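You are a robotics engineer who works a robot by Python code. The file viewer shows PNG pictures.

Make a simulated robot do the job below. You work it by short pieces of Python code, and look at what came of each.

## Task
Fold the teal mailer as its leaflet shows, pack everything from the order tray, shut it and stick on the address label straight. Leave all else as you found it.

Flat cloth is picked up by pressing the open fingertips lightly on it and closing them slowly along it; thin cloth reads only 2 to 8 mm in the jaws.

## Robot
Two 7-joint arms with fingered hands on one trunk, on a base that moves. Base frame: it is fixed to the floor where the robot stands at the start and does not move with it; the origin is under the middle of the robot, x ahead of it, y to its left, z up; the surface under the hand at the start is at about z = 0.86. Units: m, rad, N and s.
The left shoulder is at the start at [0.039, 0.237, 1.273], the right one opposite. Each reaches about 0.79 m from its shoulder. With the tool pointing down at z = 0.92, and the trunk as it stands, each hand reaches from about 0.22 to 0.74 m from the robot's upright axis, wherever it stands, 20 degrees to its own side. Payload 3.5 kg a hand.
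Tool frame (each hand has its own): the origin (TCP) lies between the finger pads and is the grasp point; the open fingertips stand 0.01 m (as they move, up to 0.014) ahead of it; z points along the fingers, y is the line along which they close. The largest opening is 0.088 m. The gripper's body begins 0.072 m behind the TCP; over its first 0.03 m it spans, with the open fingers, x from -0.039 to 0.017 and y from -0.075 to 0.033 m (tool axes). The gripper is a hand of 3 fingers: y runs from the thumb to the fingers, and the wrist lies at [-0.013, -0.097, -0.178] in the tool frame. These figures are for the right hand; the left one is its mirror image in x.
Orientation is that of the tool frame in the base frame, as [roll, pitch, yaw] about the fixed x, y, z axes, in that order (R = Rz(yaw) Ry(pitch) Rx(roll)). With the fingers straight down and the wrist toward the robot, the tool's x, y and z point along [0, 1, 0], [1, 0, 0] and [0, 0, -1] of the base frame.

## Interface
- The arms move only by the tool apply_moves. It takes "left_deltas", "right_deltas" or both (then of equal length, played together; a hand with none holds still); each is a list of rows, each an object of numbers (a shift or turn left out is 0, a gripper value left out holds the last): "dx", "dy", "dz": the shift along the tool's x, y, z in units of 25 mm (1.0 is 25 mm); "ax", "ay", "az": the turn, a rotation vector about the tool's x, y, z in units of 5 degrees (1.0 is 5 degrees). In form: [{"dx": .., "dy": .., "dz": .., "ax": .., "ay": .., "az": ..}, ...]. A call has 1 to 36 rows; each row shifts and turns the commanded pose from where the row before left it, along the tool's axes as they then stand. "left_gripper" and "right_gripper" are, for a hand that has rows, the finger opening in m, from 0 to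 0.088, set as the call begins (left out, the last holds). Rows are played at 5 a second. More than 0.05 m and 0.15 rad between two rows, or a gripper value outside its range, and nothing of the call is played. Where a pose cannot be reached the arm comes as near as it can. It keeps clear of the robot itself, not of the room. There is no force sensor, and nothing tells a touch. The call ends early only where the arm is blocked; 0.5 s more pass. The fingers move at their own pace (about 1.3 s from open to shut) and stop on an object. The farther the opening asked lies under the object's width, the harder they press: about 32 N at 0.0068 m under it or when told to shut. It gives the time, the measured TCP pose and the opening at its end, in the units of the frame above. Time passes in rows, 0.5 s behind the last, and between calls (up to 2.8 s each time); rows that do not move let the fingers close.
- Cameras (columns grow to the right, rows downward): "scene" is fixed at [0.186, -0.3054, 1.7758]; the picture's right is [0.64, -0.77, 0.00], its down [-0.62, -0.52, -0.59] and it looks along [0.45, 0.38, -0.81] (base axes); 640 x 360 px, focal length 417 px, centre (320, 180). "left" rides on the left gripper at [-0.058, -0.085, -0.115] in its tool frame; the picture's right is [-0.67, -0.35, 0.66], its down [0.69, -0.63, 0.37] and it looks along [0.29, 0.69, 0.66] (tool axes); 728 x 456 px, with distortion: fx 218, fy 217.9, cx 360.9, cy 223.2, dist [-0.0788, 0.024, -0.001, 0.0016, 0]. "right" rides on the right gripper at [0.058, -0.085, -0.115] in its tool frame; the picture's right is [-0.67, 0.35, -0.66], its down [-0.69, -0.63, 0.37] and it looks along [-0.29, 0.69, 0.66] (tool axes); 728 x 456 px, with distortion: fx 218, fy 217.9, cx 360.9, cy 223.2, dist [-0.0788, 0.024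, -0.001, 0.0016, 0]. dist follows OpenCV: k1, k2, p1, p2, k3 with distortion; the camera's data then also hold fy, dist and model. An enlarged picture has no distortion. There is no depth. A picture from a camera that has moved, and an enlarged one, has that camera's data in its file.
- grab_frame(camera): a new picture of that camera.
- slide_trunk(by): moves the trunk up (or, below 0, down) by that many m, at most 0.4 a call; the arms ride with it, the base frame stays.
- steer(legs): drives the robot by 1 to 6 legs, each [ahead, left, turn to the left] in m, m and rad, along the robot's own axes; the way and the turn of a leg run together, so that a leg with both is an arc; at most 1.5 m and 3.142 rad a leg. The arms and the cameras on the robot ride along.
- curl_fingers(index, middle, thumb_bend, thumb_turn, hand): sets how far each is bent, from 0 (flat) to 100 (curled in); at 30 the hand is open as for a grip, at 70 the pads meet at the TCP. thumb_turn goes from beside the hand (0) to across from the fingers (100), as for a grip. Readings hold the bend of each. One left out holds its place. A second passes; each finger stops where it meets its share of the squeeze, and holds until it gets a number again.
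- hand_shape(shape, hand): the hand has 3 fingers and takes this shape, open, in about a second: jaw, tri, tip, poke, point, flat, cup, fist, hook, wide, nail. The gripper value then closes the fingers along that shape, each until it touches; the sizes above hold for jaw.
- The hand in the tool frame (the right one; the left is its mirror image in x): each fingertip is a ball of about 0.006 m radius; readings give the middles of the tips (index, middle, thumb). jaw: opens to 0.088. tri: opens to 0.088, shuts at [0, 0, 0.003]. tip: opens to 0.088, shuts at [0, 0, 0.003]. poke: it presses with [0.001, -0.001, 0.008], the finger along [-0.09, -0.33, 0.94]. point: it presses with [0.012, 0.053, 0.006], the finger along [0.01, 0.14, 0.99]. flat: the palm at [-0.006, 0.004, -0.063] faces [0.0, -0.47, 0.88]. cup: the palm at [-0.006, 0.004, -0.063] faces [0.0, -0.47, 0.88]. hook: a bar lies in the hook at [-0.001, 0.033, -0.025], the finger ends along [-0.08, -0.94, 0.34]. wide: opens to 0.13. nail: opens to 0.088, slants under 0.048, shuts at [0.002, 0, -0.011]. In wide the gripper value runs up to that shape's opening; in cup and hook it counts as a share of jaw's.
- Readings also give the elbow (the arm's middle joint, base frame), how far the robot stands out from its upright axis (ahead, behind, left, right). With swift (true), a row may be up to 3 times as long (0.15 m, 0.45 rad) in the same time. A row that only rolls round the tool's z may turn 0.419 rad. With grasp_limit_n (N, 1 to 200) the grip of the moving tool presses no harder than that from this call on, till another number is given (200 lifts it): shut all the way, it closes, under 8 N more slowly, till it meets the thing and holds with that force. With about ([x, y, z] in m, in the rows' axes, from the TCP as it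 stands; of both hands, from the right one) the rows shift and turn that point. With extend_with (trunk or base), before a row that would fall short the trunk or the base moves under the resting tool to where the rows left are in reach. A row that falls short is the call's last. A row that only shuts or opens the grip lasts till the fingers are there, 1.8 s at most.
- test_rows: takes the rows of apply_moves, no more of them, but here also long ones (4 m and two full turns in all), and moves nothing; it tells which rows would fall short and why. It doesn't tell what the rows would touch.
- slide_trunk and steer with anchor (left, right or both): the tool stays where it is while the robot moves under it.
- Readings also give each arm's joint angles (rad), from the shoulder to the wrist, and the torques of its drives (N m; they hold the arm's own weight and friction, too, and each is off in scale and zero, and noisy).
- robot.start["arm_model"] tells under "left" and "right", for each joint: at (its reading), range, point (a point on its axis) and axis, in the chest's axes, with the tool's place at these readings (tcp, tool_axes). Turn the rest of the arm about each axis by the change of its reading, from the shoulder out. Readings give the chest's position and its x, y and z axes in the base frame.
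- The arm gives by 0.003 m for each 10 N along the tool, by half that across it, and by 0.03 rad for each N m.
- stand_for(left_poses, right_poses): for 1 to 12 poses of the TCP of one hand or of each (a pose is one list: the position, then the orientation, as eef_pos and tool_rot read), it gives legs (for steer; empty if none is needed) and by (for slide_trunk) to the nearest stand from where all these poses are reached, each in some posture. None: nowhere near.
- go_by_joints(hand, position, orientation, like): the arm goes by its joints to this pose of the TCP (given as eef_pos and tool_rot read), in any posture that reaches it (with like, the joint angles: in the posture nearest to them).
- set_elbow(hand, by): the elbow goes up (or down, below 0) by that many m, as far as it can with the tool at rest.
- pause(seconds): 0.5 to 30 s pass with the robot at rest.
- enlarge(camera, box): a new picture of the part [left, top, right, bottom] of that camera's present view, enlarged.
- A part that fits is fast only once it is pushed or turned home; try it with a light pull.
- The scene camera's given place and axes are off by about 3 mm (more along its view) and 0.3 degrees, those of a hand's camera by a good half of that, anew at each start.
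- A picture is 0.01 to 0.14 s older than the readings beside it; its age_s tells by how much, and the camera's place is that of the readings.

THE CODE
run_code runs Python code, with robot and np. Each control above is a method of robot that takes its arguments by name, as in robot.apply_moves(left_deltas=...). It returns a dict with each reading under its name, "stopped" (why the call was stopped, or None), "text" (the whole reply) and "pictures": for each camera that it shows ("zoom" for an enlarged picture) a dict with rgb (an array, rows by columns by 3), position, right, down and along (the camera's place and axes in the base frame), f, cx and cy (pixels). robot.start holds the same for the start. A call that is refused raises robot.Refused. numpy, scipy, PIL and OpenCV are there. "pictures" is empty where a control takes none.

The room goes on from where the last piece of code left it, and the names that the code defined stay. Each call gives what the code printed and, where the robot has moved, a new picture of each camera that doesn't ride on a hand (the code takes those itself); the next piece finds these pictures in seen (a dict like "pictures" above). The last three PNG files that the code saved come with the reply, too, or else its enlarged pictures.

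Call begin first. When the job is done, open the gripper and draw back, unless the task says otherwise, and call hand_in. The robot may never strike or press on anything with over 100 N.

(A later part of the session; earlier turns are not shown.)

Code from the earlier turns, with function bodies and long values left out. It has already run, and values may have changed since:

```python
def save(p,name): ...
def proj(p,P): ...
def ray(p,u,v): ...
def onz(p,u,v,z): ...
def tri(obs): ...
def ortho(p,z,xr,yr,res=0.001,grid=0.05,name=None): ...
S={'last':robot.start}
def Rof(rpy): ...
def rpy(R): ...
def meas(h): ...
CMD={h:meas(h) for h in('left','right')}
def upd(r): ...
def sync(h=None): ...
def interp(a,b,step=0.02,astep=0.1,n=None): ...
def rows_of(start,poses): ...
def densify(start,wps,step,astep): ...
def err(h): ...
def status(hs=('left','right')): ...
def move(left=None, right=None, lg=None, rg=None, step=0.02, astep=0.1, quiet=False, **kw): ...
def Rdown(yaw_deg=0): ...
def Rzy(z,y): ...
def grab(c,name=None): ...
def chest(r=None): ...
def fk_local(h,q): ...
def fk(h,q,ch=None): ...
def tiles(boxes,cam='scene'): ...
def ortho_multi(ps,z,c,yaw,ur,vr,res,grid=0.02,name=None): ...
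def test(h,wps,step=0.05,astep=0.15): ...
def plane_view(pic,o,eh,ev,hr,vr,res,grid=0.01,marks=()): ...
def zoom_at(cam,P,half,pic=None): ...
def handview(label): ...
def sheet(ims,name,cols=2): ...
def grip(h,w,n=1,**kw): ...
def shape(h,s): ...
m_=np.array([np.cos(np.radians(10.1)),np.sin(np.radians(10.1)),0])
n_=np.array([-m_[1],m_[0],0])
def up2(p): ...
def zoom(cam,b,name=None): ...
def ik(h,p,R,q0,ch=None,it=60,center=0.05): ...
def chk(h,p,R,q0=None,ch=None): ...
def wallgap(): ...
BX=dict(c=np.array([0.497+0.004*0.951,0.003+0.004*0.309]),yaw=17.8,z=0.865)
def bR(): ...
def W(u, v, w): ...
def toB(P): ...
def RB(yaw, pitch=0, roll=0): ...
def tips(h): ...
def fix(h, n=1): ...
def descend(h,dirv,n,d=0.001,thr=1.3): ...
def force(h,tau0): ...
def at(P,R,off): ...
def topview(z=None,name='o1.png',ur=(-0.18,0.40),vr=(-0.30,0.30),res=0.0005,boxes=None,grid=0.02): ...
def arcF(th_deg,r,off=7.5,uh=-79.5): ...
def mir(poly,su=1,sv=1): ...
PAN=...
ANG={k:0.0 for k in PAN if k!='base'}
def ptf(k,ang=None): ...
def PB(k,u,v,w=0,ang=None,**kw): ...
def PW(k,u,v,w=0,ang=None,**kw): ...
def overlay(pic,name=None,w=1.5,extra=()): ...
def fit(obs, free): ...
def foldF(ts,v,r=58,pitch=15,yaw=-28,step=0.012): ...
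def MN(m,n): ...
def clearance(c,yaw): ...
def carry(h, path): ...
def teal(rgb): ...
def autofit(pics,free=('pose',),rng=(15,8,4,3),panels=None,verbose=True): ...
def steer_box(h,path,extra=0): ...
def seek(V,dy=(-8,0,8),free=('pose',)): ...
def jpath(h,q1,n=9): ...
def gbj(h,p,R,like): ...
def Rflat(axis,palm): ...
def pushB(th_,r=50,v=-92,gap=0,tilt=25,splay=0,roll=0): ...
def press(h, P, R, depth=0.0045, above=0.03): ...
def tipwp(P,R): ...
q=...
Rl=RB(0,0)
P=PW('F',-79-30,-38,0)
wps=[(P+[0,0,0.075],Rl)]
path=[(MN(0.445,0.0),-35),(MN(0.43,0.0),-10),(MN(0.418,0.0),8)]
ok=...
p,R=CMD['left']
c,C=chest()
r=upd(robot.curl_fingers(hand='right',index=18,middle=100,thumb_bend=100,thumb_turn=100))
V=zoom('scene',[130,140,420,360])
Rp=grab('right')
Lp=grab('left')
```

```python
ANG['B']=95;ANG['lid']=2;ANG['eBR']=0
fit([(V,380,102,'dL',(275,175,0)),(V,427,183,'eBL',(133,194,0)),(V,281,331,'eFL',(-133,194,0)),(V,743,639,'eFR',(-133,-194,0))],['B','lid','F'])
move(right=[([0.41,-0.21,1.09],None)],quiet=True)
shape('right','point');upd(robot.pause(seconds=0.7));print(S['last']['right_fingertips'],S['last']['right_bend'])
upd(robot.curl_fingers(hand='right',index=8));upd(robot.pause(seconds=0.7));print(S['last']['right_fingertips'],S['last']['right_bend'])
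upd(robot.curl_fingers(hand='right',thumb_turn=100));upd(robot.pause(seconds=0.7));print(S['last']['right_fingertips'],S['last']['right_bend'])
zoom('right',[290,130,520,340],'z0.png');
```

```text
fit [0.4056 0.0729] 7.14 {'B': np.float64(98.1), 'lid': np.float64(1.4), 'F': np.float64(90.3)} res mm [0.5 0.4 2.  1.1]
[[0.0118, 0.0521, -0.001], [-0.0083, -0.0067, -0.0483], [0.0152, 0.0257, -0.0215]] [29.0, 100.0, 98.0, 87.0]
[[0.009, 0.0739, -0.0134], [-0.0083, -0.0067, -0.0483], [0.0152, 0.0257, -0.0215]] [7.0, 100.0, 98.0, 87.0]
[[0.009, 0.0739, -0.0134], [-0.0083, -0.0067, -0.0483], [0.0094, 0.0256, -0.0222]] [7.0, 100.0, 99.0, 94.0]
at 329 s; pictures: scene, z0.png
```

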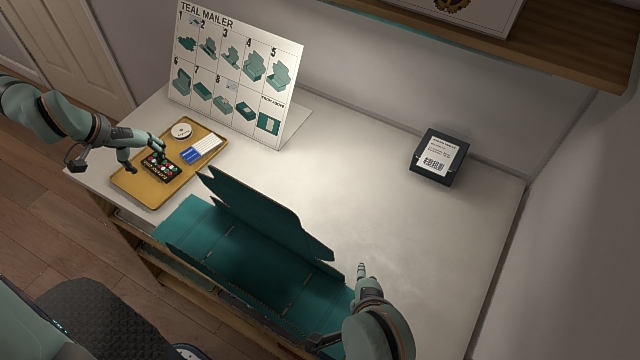

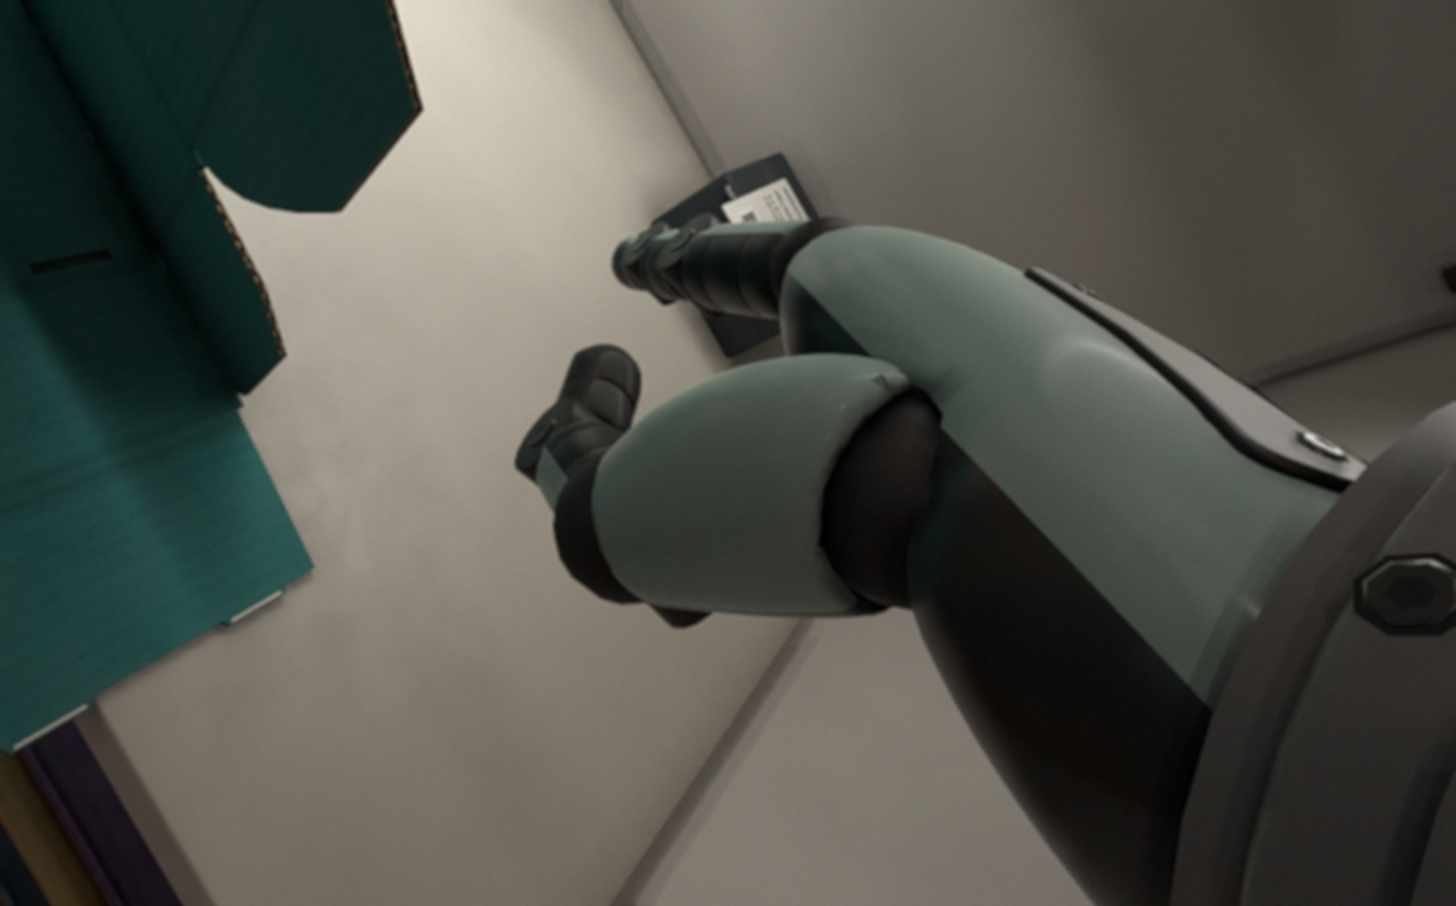

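```python
from matplotlib.path import Path as MPath
def chain(pts,n=3):
    out=[]
    for a,b in zip(pts[:-1],pts[1:]):
        for t in np.linspace(0,1,n,endpoint=False): out.append(np.array(a)*(1-t)+np.array(b)*t)
    return out+[np.array(pts[-1],float)]
def hand_spheres(h,kind,wd=0.088):
    # entries (x,y,up,r) mm for the right hand; up=-z
    P={'flange':[(-10,-55,117,33)],'wrist':[(-13,-85,162,48),(-13,-97,178,50)],'cam':[(58,-85,115,19),(35,-72,120,10)],
       'palm':chain([(3,-40,98,13),(5,12,73,11)])+chain([(-12,-40,98,13),(-11,12,73,11)])}
    if kind=='jaw':
        t=wd/0.088;L=lambda a,b:[np.array(x)*t+np.array(y)*(1-t) for x,y in zip(a,b)]
        P['index']=chain(L([(8,24,66,8),(7,37,31,7),(6,44,10,6.5),(5,49,-2.6,6)],[(8,24,66,8),(7,14,29,7),(6,9,8,6.5),(5,6,-3,6)]))
        P['middle']=chain(L([(-11,25,66,8),(-10,52,34,7),(-10,54,10,6.5),(-9,50,-3,6)],[(-11,25,66,8),(-10,25,25,7),(-10,14,5,6.5),(-9,6,-3,6)]))
        P['thumb']=chain(L([(3,-26,75,12),(3,-29,58,14),(2,-36,43,9),(1,-46,15,7),(0,-50,-1,6)],[(3,-24,75,12),(3,-22,60,13),(2,-22,41,9),(1,-14,14,7),(0,-7,-3,6)]))
    elif kind=='idx':
        P['index']=chain([(8,24,66,8),(9,52,42,7),(9,65,25,6.5),(9,74,13.4,6)])
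        P['middle']=chain([(-11,25,66,8),(-10,24,25,7),(-9,-2,27,7),(-8,-7,48,6)])
        P['thumb']=chain([(5,-24,75,12),(8,-17,65,13),(9,-12,52,9),(9,6,28,7),(9,26,22,6)])
    elif kind=='flat':
        P['index']=chain([(8,24,66,8),(9,53,42,7),(9,78,17,6)],4);P['middle']=chain([(-11,25,66,8),(-9,58,42,7),(-8,87,15,6)],4)
        P['thumb']=chain([(10,-28,75,12),(20,-15,64,13),(28,2,57,9),(33,25,46,7),(34,47,40,6)])
    out={}
    for k,v in P.items():
        A=np.array(v,float);A[:,2]*=-1
        if h=='left':A[:,0]*=-1
        out[k]=A
    return out
def pdist(k,Q,ang=None):
    R,t=ptf(k,ang);L=(Q-t)@R;pl=np.array(PAN[k][2],float)
    ins=MPath(pl).contains_points(L[:,:2]);d=np.full(len(Q),1e9)
    for i in range(len(pl)):
        a,b=pl[i],pl[(i+1)%len(pl)];s=np.clip((L[:,:2]-a)@(b-a)/((b-a)@(b-a)),0,1)
        d=np.minimum(d,np.linalg.norm(L[:,:2]-a-s[:,None]*(b-a),axis=1))
    d[ins]=0
    return np.hypot(d,np.maximum(np.abs(L[:,2])-1.5,0))
def coll(h,kind,pose,wd=0.088,thr=6,**kw):
    ang=dict(ANG);ang.update(kw);p,R=pose;res=[]
    for part,A in hand_spheres(h,kind,wd).items():
        Pw=p+A[:,:3]@R.T/1000;Q=toB(Pw)
        for k in PAN:
            d=(pdist(k,Q,ang)-A[:,3]).min()
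            if d<thr: res.append(f'{part}-{k}:{d:.0f}')
        dm=np.maximum(0.372-Pw@m_,0)*1000;dz=np.maximum(Pw[:,2]-0.861,0)*1000
        d=(np.hypot(dm,dz)-A[:,3]).min()
        if d<thr: res.append(f'{part}-table:{d:.0f}')
    return res
IX={'right':np.array([0.009,0.0739,-0.0134]),'left':np.array([-0.009,0.0739,-0.0134])}
def earpose(side,fb,phi,r=55,w=30,gap=0,az=None,pitch=-8):
    # side +1 left / -1 right ; fb 'F' or 'B'
    k='e'+fb+('L' if side>0 else 'R');h='left' if side>0 else 'right'
    P=PB(k,(79+w)*(1 if fb=='B' else -1),side*(120+r),-(7.5+gap),**{k:phi})
    return at(W(*P),RB(-side*az,pitch),IX[h])
ANG['B']=88;ANG['lid']=-6
q=S['last']['right_joint angles']
for phi,az,r in((0,100,66),(30,85,62),(60,75,58),(90,72,56),(120,72,56),(142,75,58)):
    ps=earpose(-1,'B',phi,r=r,az=az,pitch=-15);print(phi,coll('right','idx',ps,eBR=phi),end=' ');q=chk('right',*ps,q)
for phi,az,r in((0,55,58),(30,60,58),(60,65,58),(90,75,56),(120,85,56),(142,92,58)):
    ps=earpose(-1,'F',phi,r=r,az=az,pitch=-12);print(phi,coll('right','idx',ps,eFR=phi,eBR=90),end=' ');q=chk('right',*ps,q)
```

```text
Traceback (most recent call last):
  File "code66", line 1, in <module>
    from matplotlib.path import Path as MPath
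ModuleNotFoundError: No module named 'matplotlib'
at 329 s; pictures: none, as the robot has not moved
```

```python
def inpoly(pl,X):
    ins=np.zeros(len(X),bool)
    for i in range(len(pl)):
        a,b=pl[i],pl[(i+1)%len(pl)]
        if a[1]==b[1]: continue
        c=((a[1]>X[:,1])!=(b[1]>X[:,1]))&(X[:,0]<(b[0]-a[0])*(X[:,1]-a[1])/(b[1]-a[1])+a[0]);ins^=c
    return ins
def chain(pts,n=3):
    out=[]
    for a,b in zip(pts[:-1],pts[1:]):
        for t in np.linspace(0,1,n,endpoint=False): out.append(np.array(a)*(1-t)+np.array(b)*t)
    return out+[np.array(pts[-1],float)]
def hand_spheres(h,kind,wd=0.088):
    P={'flange':[(-10,-55,117,33)],'wrist':[(-13,-85,162,48),(-13,-97,178,50)],'cam':[(58,-85,115,19),(35,-72,120,10)],
       'palm':chain([(3,-40,98,13),(5,12,73,11)])+chain([(-12,-40,98,13),(-11,12,73,11)])}
    if kind=='jaw':
        t=wd/0.088;L=lambda a,b:[np.array(x)*t+np.array(y)*(1-t) for x,y in zip(a,b)]
        P['index']=chain(L([(8,24,66,8),(7,37,31,7),(6,44,10,6.5),(5,49,-2.6,6)],[(8,24,66,8),(7,14,29,7),(6,9,8,6.5),(5,6,-3,6)]))
        P['middle']=chain(L([(-11,25,66,8),(-10,52,34,7),(-10,54,10,6.5),(-9,50,-3,6)],[(-11,25,66,8),(-10,25,25,7),(-10,14,5,6.5),(-9,6,-3,6)]))
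        P['thumb']=chain(L([(3,-26,75,12),(3,-29,58,14),(2,-36,43,9),(1,-46,15,7),(0,-50,-1,6)],[(3,-24,75,12),(3,-22,60,13),(2,-22,41,9),(1,-14,14,7),(0,-7,-3,6)]))
    elif kind=='idx':
        P['index']=chain([(8,24,66,8),(9,52,42,7),(9,65,25,6.5),(9,74,13.4,6)])
        P['middle']=chain([(-11,25,66,8),(-10,24,25,7),(-9,-2,27,7),(-8,-7,48,6)])
        P['thumb']=chain([(5,-24,75,12),(8,-17,65,13),(9,-12,52,9),(9,6,28,7),(9,26,22,6)])
    elif kind=='flat':
        P['index']=chain([(8,24,66,8),(9,53,42,7),(9,78,17,6)],4);P['middle']=chain([(-11,25,66,8),(-9,58,42,7),(-8,87,15,6)],4)
        P['thumb']=chain([(10,-28,75,12),(20,-15,64,13),(28,2,57,9),(33,25,46,7),(34,47,40,6)])
    out={}
    for k,v in P.items():
        A=np.array(v,float);A[:,2]*=-1
        if h=='left':A[:,0]*=-1
        out[k]=A
    return out
def pdist(k,Q,ang=None):
    R,t=ptf(k,ang);L=(Q-t)@R;pl=np.array(PAN[k][2],float)
    ins=inpoly(pl,L[:,:2]);d=np.full(len(Q),1e9)
    for i in range(len(pl)):
        a,b=pl[i],pl[(i+1)%len(pl)];s=np.clip((L[:,:2]-a)@(b-a)/((b-a)@(b-a)),0,1)
        d=np.minimum(d,np.linalg.norm(L[:,:2]-a-s[:,None]*(b-a),axis=1))
    d[ins]=0
    return np.hypot(d,np.maximum(np.abs(L[:,2])-1.5,0))
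def coll(h,kind,pose,wd=0.088,thr=6,**kw):
    ang=dict(ANG);ang.update(kw);p,R=pose;res=[]
    for part,A in hand_spheres(h,kind,wd).items():
        Pw=p+A[:,:3]@R.T/1000;Q=toB(Pw)
        for k in PAN:
            d=(pdist(k,Q,ang)-A[:,3]).min()
            if d<thr: res.append(f'{part}-{k}:{d:.0f}')
        dm=np.maximum(0.372-Pw@m_,0)*1000;dz=np.maximum(Pw[:,2]-0.861,0)*1000
        d=(np.hypot(dm,dz)-A[:,3]).min()
        if d<thr: res.append(f'{part}-table:{d:.0f}')
    return res
IX={'right':np.array([0.009,0.0739,-0.0134]),'left':np.array([-0.009,0.0739,-0.0134])}
def earpose(side,fb,phi,r=55,w=30,gap=0,az=None,pitch=-8):
    k='e'+fb+('L' if side>0 else 'R');h='left' if side>0 else 'right'
    P=PB(k,(79+w)*(1 if fb=='B' else -1),side*(120+r),-(7.5+gap),**{k:phi})
    return at(W(*P),RB(-side*az,pitch),IX[h])
ANG['B']=88;ANG['lid']=-6
q=S['last']['right_joint angles']
for phi,az,r in((0,100,66),(30,85,62),(60,75,58),(90,72,56),(120,72,56),(142,75,58)):
    ps=earpose(-1,'B',phi,r=r,az=az,pitch=-15);print(phi,coll('right','idx',ps,eBR=phi),end=' ');q=chk('right',*ps,q)
for phi,az,r in((0,55,58),(30,60,58),(60,65,58),(90,75,56),(120,85,56),(142,92,58)):
    ps=earpose(-1,'F',phi,r=r,az=az,pitch=-12);print(phi,coll('right','idx',ps,eFR=phi,eBR=90),end=' ');q=chk('right',*ps,q)
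```

```text
0 ['index-eBR:-0'] right q [ 0.87  0.87 -0.57  0.99  2.09 -1.94 -1.02] err 0.0 0.0 margin 0.77 elbow [ 0.288 -0.247  1.112]
30 ['index-eBR:-0'] right q [ 0.66  1.04 -0.54  1.39  2.06 -1.73 -0.71] err 0.0 0.0 margin 0.8 elbow [ 0.234 -0.301  1.109]
60 ['index-eBR:-0'] right q [ 0.54  1.14 -0.55  1.64  1.97 -1.55 -0.48] err 0.0 0.0 margin 0.87 elbow [ 0.205 -0.326  1.116]
90 ['index-eBR:-0'] right q [ 0.55  1.17 -0.61  1.77  1.91 -1.46 -0.34] err 0.0 0.0 margin 0.75 elbow [ 0.203 -0.33   1.122]
120 ['index-eBR:-0'] right q [ 0.62  1.14 -0.69  1.79  1.87 -1.43 -0.27] err 0.0 0.0 margin 0.72 elbow [ 0.217 -0.321  1.123]
142 ['index-eBR:-0'] right q [ 0.7   1.09 -0.75  1.74  1.88 -1.45 -0.29] err 0.0 0.0 margin 0.77 elbow [ 0.236 -0.306  1.121]
0 ['index-eFR:-0'] right q [-0.05  1.67 -0.44  2.17  1.76 -0.76 -0.32] err 0.0 0.0 margin 0.35 elbow [ 0.098 -0.385  1.236]
30 ['index-eFR:-0'] right q [ 0.1   1.51 -0.45  2.05  1.85 -1.01 -0.37] err 0.0 0.0 margin 0.46 elbow [ 0.113 -0.381  1.191]
60 ['index-eFR:-0'] right q [ 0.25  1.38 -0.49  1.97  1.88 -1.18 -0.37] err 0.0 0.0 margin 0.54 elbow [ 0.138 -0.369  1.157]
90 ['index-eFR:-0'] right q [ 0.4   1.27 -0.56  1.9   1.93 -1.33 -0.45] err 0.0 0.0 margin 0.61 elbow [ 0.168 -0.352  1.134]
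120 ['index-eFR:-0'] right q [ 0.51  1.2  -0.65  1.87  1.97 -1.42 -0.52] err 0.0 0.0 margin 0.64 elbow [ 0.194 -0.336  1.125]
142 ['index-eFR:-0'] right q [ 0.58  1.17 -0.72  1.88  1.99 -1.45 -0.57] err 0.0 0.0 margin 0.63 elbow [ 0.208 -0.327  1.125]
at 329 s; pictures: none, as the robot has not moved
```

```python
ANG['B']=98;ANG['lid']=1.5
grip('left',0.088)
Rh=RB(-55,1.0);Ph=W(5,25,10)
print(coll('left','jaw',(Ph,Rh)),test('left',[(Ph+[0,0,0.13],Rh),(Ph,Rh)]))
tauL=press('left',Ph,Rh)
Rn=RB(50,15)
wps=[at(W(10,-130,200),Rn,IX['right']),at(W(30,-85,195),Rn,IX['right']),at(W(75,-85,198),Rn,IX['right']),at(W(120,-85,196),Rn,IX['right'])]
print(test('right',wps));print(coll('right','idx',wps[1]),coll('right','idx',wps[3],B=82,lid=-7))
```

```text
['index-base:1', 'index-table:4', 'middle-base:0', 'middle-table:3', 'thumb-base:1', 'thumb-table:4'] every row is in reach
left fingertips at the last pose, as now bent (base frame): [[0.437, 0.058, 0.872], [0.448, 0.067, 0.871], [0.374, 0.135, 0.871]]
left pos [0.4095 0.0975 0.8708] err mm [ 2.  -0.8  3.1] deg [-0.2 -0.3 -0.1] w 0.0818 q [ 1.08  0.39 -1.32  1.68  0.94 -1.11  0.99] t 339.9
force [-1.8771  3.8235  8.388 ] tips [[30.7, -19.9, 8.8], [43.2, -12.1, 6.0], [-21.9, 65.1, 6.7]]
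every row is in reach
right fingertips at the last pose, as now bent (base frame): [[0.532, 0.003, 1.06], [0.5, -0.079, 1.072], [0.506, -0.038, 1.056]]
[] ['index-lid:-5']
at 340 s; pictures: scene
```

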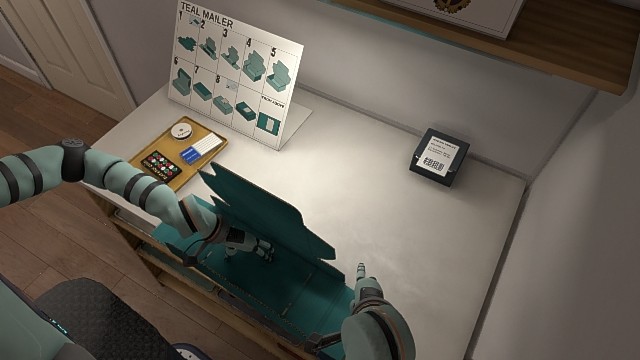

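```python
def pcoll(h,kind,wps,wd=0.088,thr=4,**kw):
    P=densify(CMD[h],wps,0.015,0.1);last=None
    for i,ps in enumerate(P):
        c=coll(h,kind,ps,wd,thr,**kw)
        if c and c!=last: print('  path',i,'/',len(P),c)
        last=c
move(left=[(CMD['left'][0]+[0,0,-0.001],None)],quiet=True)
pcoll('right','idx',wps[:2])
move(right=wps[:2]);move(right=wps[2:],step=0.008);move(right=[wps[2],wps[1]],step=0.008)
print(wallgap())
move(right=[at(W(10,-200,190),Rn,IX['right'])],quiet=True)
ANG['B']=86;ANG['lid']=-5
V=zoom('scene',[130,140,420,360]);overlay(V,'z0.png');Rp=grab('right');overlay(Rp,'r.png');
```

```text
right pos [ 0.4175 -0.0712  1.0287] err mm [ 0.8 -1.5  3.3] deg [ 0.1 -0.   0.2] w 0.0332 q [ 0.13  1.28 -0.05  2.17  1.87 -1.02 -0.06] t 345.7
right pos [ 0.5015 -0.0589  1.0281] err mm [-4.5 -0.4  1.7] deg [0.1 0.1 0.2] w 0.0332 q [ 0.49  1.14 -0.28  1.87  1.89 -1.13 -0.11] t 348.6
right pos [ 0.4143 -0.0708  1.0255] err mm [-2.4 -1.1  0.1] deg [ 0.3 -0.   0.2] w 0.0332 q [ 0.12  1.28 -0.05  2.18  1.87 -1.   -0.07] t 352.0
0.045049851429994583
at 355 s; pictures: scene, z0.png, r.png
```

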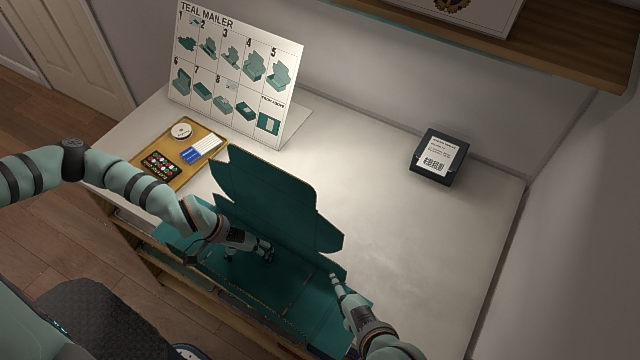

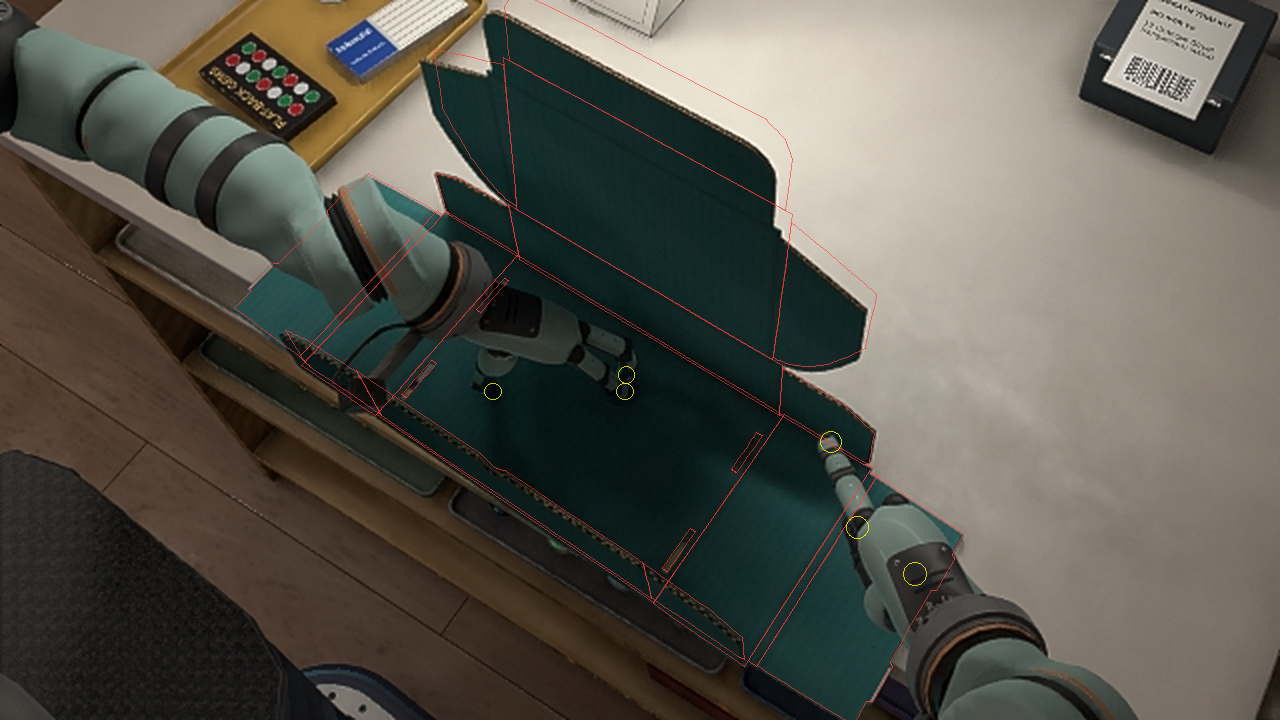

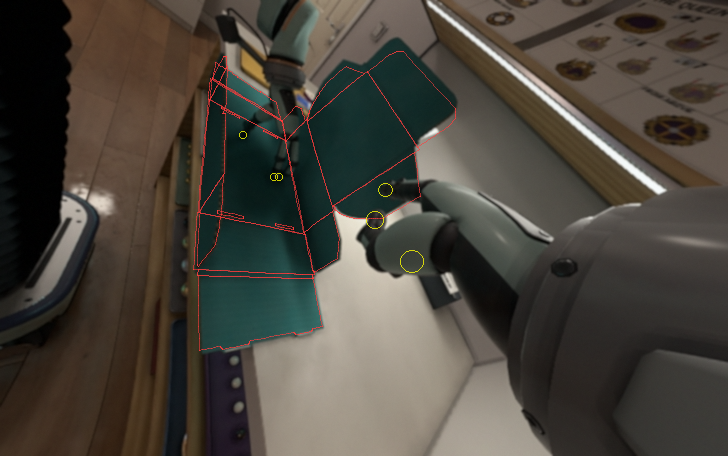

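```python
fit([(V,421,61,'dL',(275,175,0)),(V,437,174,'eBL',(133,194,0)),(V,866,311,'dR',(275,-175,0)),(V,875,433,'eBR',(133,-194,0))],['B','lid'])
def ear_plan(side,fb,top=143,w=30):
    if fb=='B': tab=np.array([(0,100,65),(30,85,62),(60,75,58),(90,72,56),(120,72,56),(150,76,58)]);pit=-15
    else: tab=np.array([(0,55,58),(30,60,58),(60,65,58),(90,75,56),(120,85,56),(150,94,58)]);pit=-12
    f=lambda ph,**k:earpose(side,fb,ph,r=k.pop('r',np.interp(ph,tab[:,0],tab[:,2])),az=np.interp(ph,tab[:,0],tab[:,1]),pitch=pit,w=k.pop('w',w),**k)
    return f
f=ear_plan(-1,'B')
app=[f(0,r=115,gap=12,w=110),f(0,r=100,gap=12),f(0,gap=10)]
print(test('right',app+[f(p) for p in(0,30,60,90,120,143)]));pcoll('right','idx',app)
move(right=app[:2]);fix('right');move(right=app[2:],step=0.01);print(wallgap())
move(right=[f(p) for p in(0,15,30,45,60,75,90,105,120,132,143)],step=0.01,astep=0.08)
print(np.round(toB(tips('right')[0]),1),force('left',tauL))
ANG['eBR']=143
V=zoom('scene',[200,170,400,350]);overlay(V,'z0.png');Rp=grab('right');overlay(Rp,'r.png');
```

```text
fit [0.4056 0.0729] 7.14 {'B': np.float64(87.1), 'lid': np.float64(0.3)} res mm [0.4 0.6 0.7 0.1]
every row is in reach
right fingertips at the last pose, as now bent (base frame): [[0.453, -0.001, 0.895], [0.46, -0.071, 0.949], [0.447, -0.045, 0.916]]
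right pos [ 0.5615 -0.2051  0.8968] err mm [-1.3 -3.2 -0.8] deg [ 0.2  0.  -0.1] w 0.0332 q [ 0.93  0.85 -0.54  0.79  2.08 -1.99 -1.16] t 361.9
right pos [ 0.5561 -0.165   0.8988] err mm [-0.4  2.4  1.1] deg [ 0.2 -0.  -0.1] w 0.0332 q [ 0.89  0.84 -0.56  0.96  2.08 -1.96 -1.02] t 363.7
0.1409733282693375
right pos [ 0.4527 -0.0747  0.9039] err mm [-1.1  0.8  3.2] deg [-0.3  0.  -0.2] w 0.04 q [ 0.61  1.01 -0.59  1.76  1.86 -1.6  -0.23] t 369.2
[ 42.9 -69.5  40.7] [-3.8753  5.3149 10.3535]
at 370 s; pictures: scene, z0.png, r.png
```

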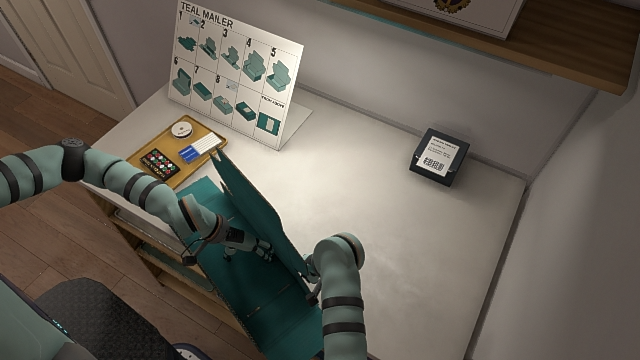

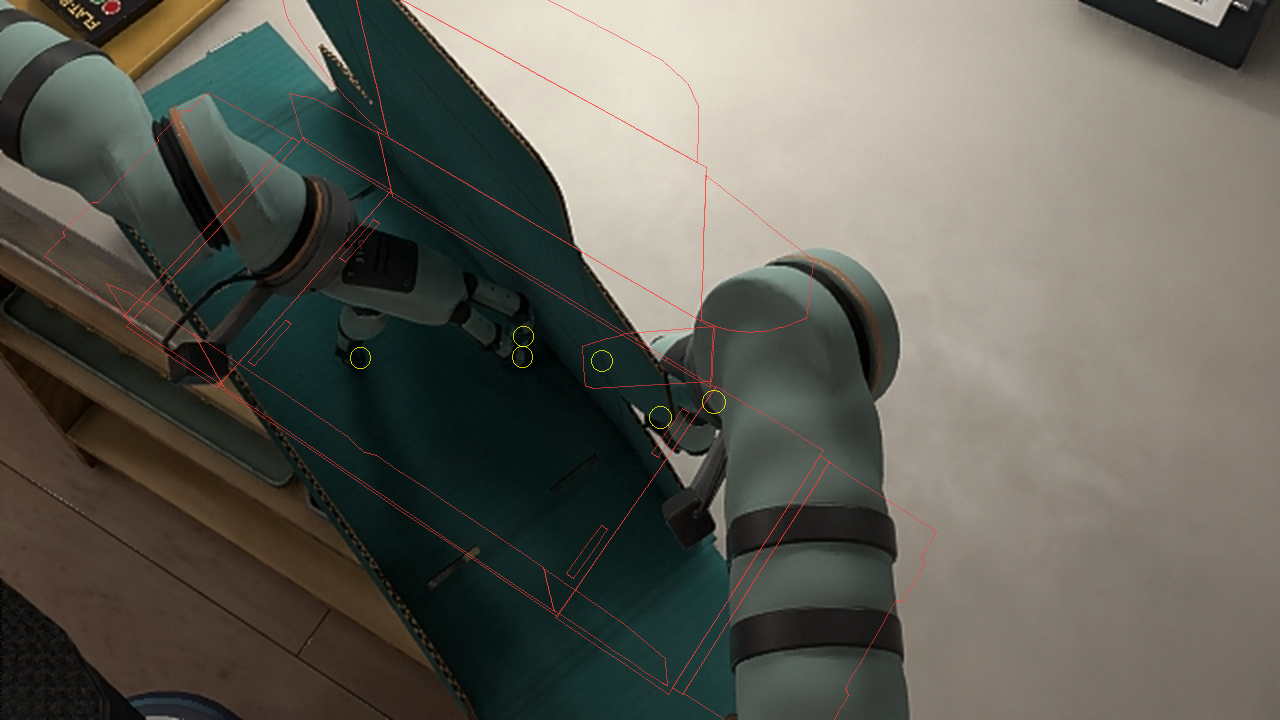

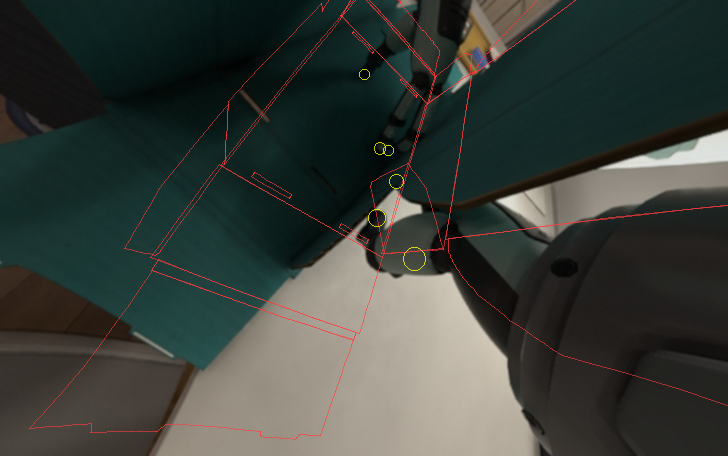

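```python
ANG['eBR']=10
fit([(V,575,473,'base',(41,-116,0)),(V,454,567,'base',(-41,-116,0)),(V,268,22,'IL',(73,273,1.5))],['pose'])
fit([(V,321,46,'eBL',(133,194,0))],['B'])
print(BX['c']@m_[:2],BX['c']@n_[:2],np.round(toB(tips('right')),1),np.round(toB(tips('left')),1))
p,R=CMD['right']
wps=[(p+bR()@np.array([0.03,-0.01,0.0]),R),(p+bR()@np.array([0.08,-0.09,0.05]),R),(p+bR()@np.array([0.08,-0.16,0.12]),R)]
pcoll('right','idx',wps);print(test('right',wps))
move(right=wps,step=0.012);print(wallgap())
V=zoom('scene',[130,140,420,360]);autofit(V);overlay(V,'z0.png');Rp=grab('right');overlay(Rp,'r.png');
```

```text
fit [0.3876 0.1104] -10.18 {} res mm [0.8 0.9 0.4]
fit [0.3876 0.1104] -10.18 {'B': np.float64(91.3)} res mm [0.]
0.4009405691474571 0.04074733919224438 [[  86.   -87.4   40.7]
 [ 104.9 -164.1   89.8]
 [  86.3 -140.5   56.1]] [[ 59.2 -42.5   9.1]
 [ 67.9 -30.5   6.3]
 [-14.1  19.7   5.8]]
every row is in reach
right fingertips at the last pose, as now bent (base frame): [[0.506, -0.161, 1.022], [0.511, -0.239, 1.071], [0.498, -0.213, 1.037]]
right pos [ 0.5036 -0.2441  1.022 ] err mm [-0.7  3.   1.3] deg [-0.2 -0.1  0.3] w 0.0409 q [ 0.76  1.27 -0.45  1.35  2.33 -1.94 -0.54] t 376.7
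0.0638345764441949
autofit [0.3958 0.1091] -10.52 {} n 205 med 0.66
at 379 s; pictures: scene, z0.png, r.png
```

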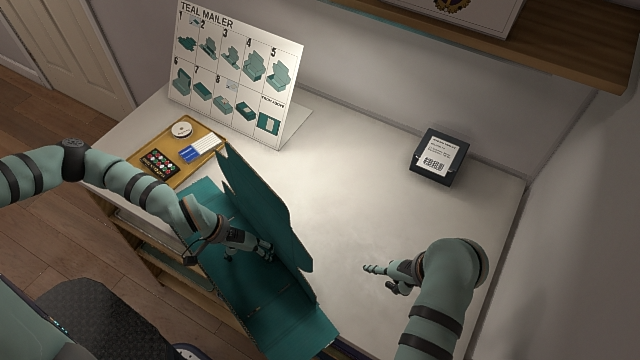

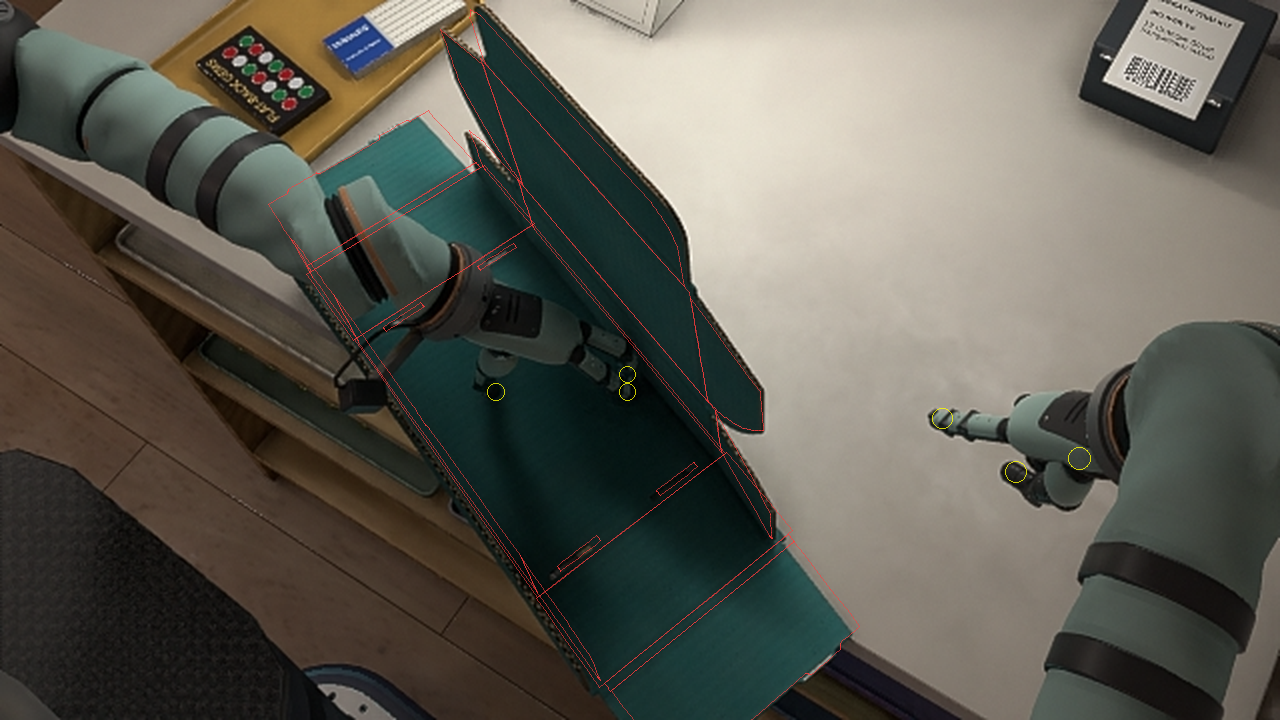

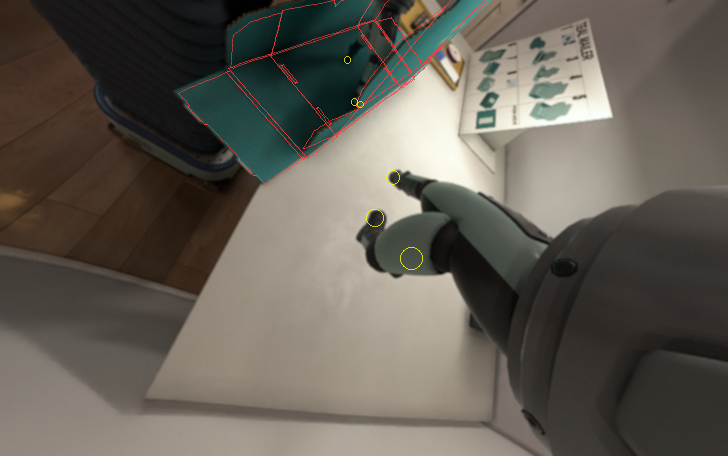

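```python
def slide_probe(h,d,n=2):
    out=[];p,R=CMD[h]
    for i in range(n):
        for s in(1,-1):
            move(**{h:[(p+s*d,R)]},step=0.004,quiet=True)
            out.append(np.r_[force(h,tauL),err(h)[0]])
    move(**{h:[(p,R)]},step=0.004,quiet=True)
    return np.array(out)
dv=bR()@np.array([0,0.008,0]);p,R=CMD['left']
move(left=[(p+bR()@np.array([-0.012,0,0]),R)],step=0.004,quiet=True)
A=slide_probe('left',dv);print(np.round(A,1));print(np.round(toB(tips('left')),1))
p,R=CMD['left'];move(left=[(p+[0,0,0.012],R)],step=0.004,quiet=True)
A=slide_probe('left',dv);print(np.round(A,1));print(np.round(toB(tips('left')),1))
V=zoom('scene',[130,140,420,360]);autofit(V);overlay(V,'z0.png');
```

```text
[[-0.8 -0.5 13.9  1.3 -1.9  4.2]
 [ 1.1  5.8 16.2  3.  -0.5  5.4]
 [-1.2 -1.  17.3  1.3 -3.5  5.7]
 [ 0.1  6.1 14.4  2.   1.2  4.9]]
[[ 38.  -44.8   8.6]
 [ 48.  -36.3   6.6]
 [-35.1  14.4   6. ]]
[[-0.7  2.   2.7  1.3 -1.5  2.4]
 [ 0.1  0.3  0.2  0.4  0.5  1. ]
 [ 0.3  0.3  0.9  1.6  1.7  0.5]
 [-1.   2.   1.6  0.8 -1.3  0.6]]
[[ 39.6 -43.4  17.3]
 [ 48.5 -32.8  15.3]
 [-36.5  21.6  15.3]]
autofit [0.3958 0.109 ] -10.5 {} n 207 med 0.71
at 394 s; pictures: scene, z0.png
```

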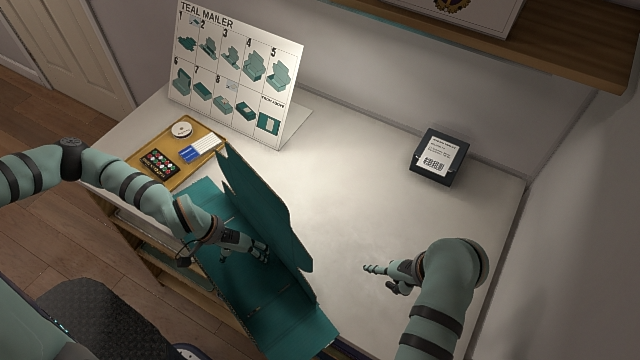

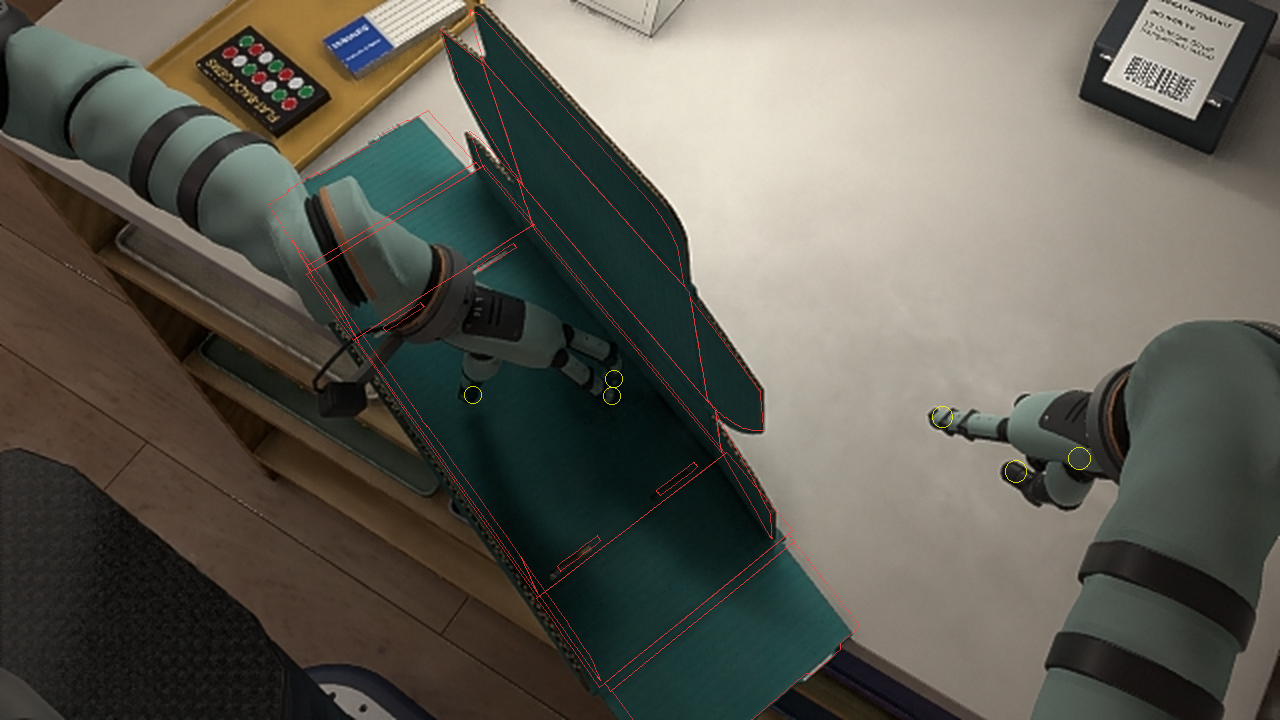

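```python
p,R=CMD['left'];move(left=[(p+[0,0,0.10],R)],quiet=True);grip('left',0.045)
ANG['F']=90
def pinchF(h,v,w=30,yawoff=0):
    Rl=RB(yawoff,0);P=PW('F',-79-w,v,0)
    wps=[(P+[0,0,0.08],Rl)];t=test(h,wps+[(P,Rl)])
    if 'every row' not in t: print(t);return False
    move(**{h:wps},quiet=True);fix(h);move(**{h:[(P,Rl)]},step=0.012,quiet=True)
    grip(h,0.0,grasp_limit_n=22);print('pinch',S['last'][h+'_width']);return True
pinchF('left',40)
ok=steer_box('left',[(MN(0.43,0.0),-5),(MN(0.455,-0.03),11)])
V=zoom('scene',[130,120,450,360]);seek(V);overlay(V,'z0.png');print(clearance(BX['c'],BX['yaw']),BX['c']@m_[:2],BX['c']@n_[:2])
```

```text
pinch 0.0
left pos [0.3671 0.074  0.8919] err mm [-0.9 -0.4 -0.6] deg [ 0.3 -0.1 -0. ] w 0.0001 q [ 1.13  0.06 -1.36  1.66  1.18 -2.24  2.57] t 407.5
autofit [0.4427 0.0334] -0.11 {} n 272 med 0.55
{'leaf': 0.174, 'disp': 0.361, 'tray': 0.08, 'wall': 0.174, 'mmin': 0.321} 0.4416730810506125 -0.04470120547809651
at 408 s; pictures: scene, z0.png
```

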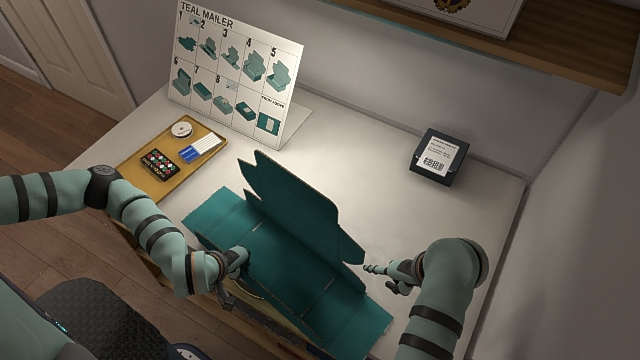

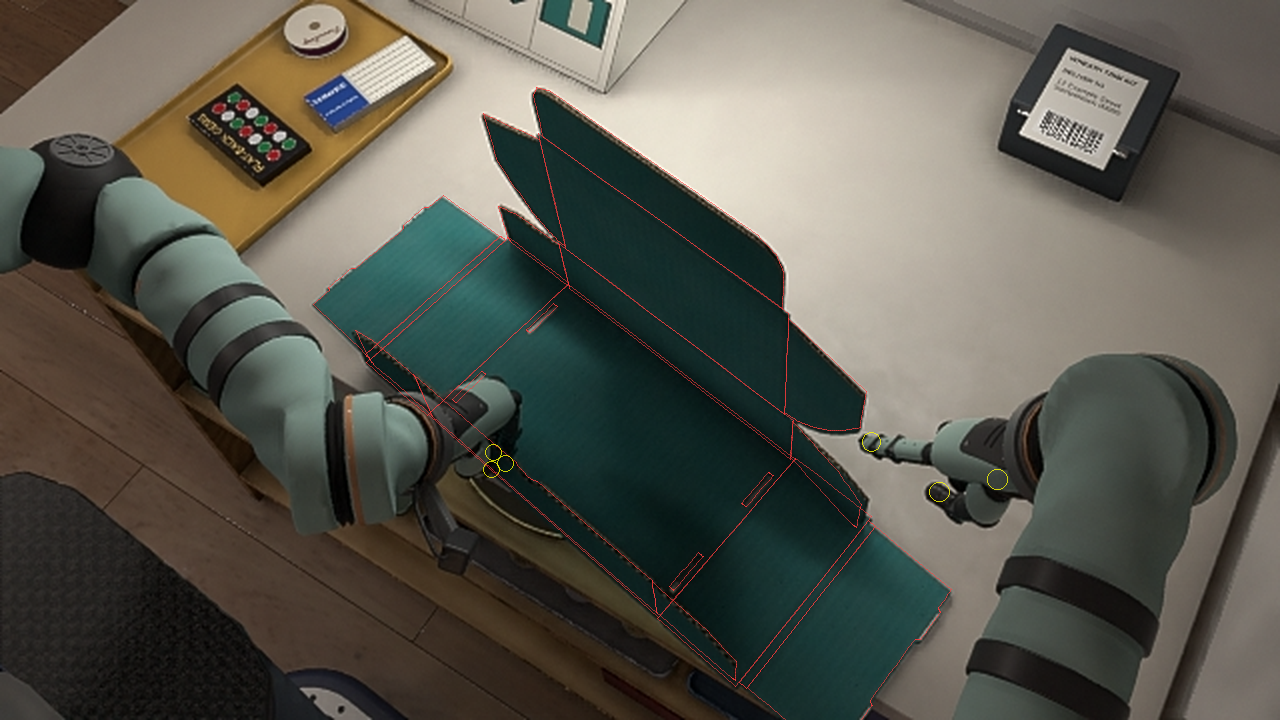

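```python
grip('left',0.04);p,R=CMD['left'];move(left=[(p+[0,0,0.085],R)],quiet=True)
ANG['eBR']=2
V=zoom('scene',[130,120,450,360]);autofit(V)
Rp=grab('right')
z1=up2(zoom_at('right',PW('eBR',85,-160,0),40,Rp));save(z1,'z0.png')
z2=up2(zoom_at('scene',PW('eBR',100,-160,0),30));save(z2,'z1.png')
```

```text
autofit [0.4431 0.0333] -0.17 {} n 238 med 0.7
at 411 s; pictures: scene, z0.png, z1.png
```

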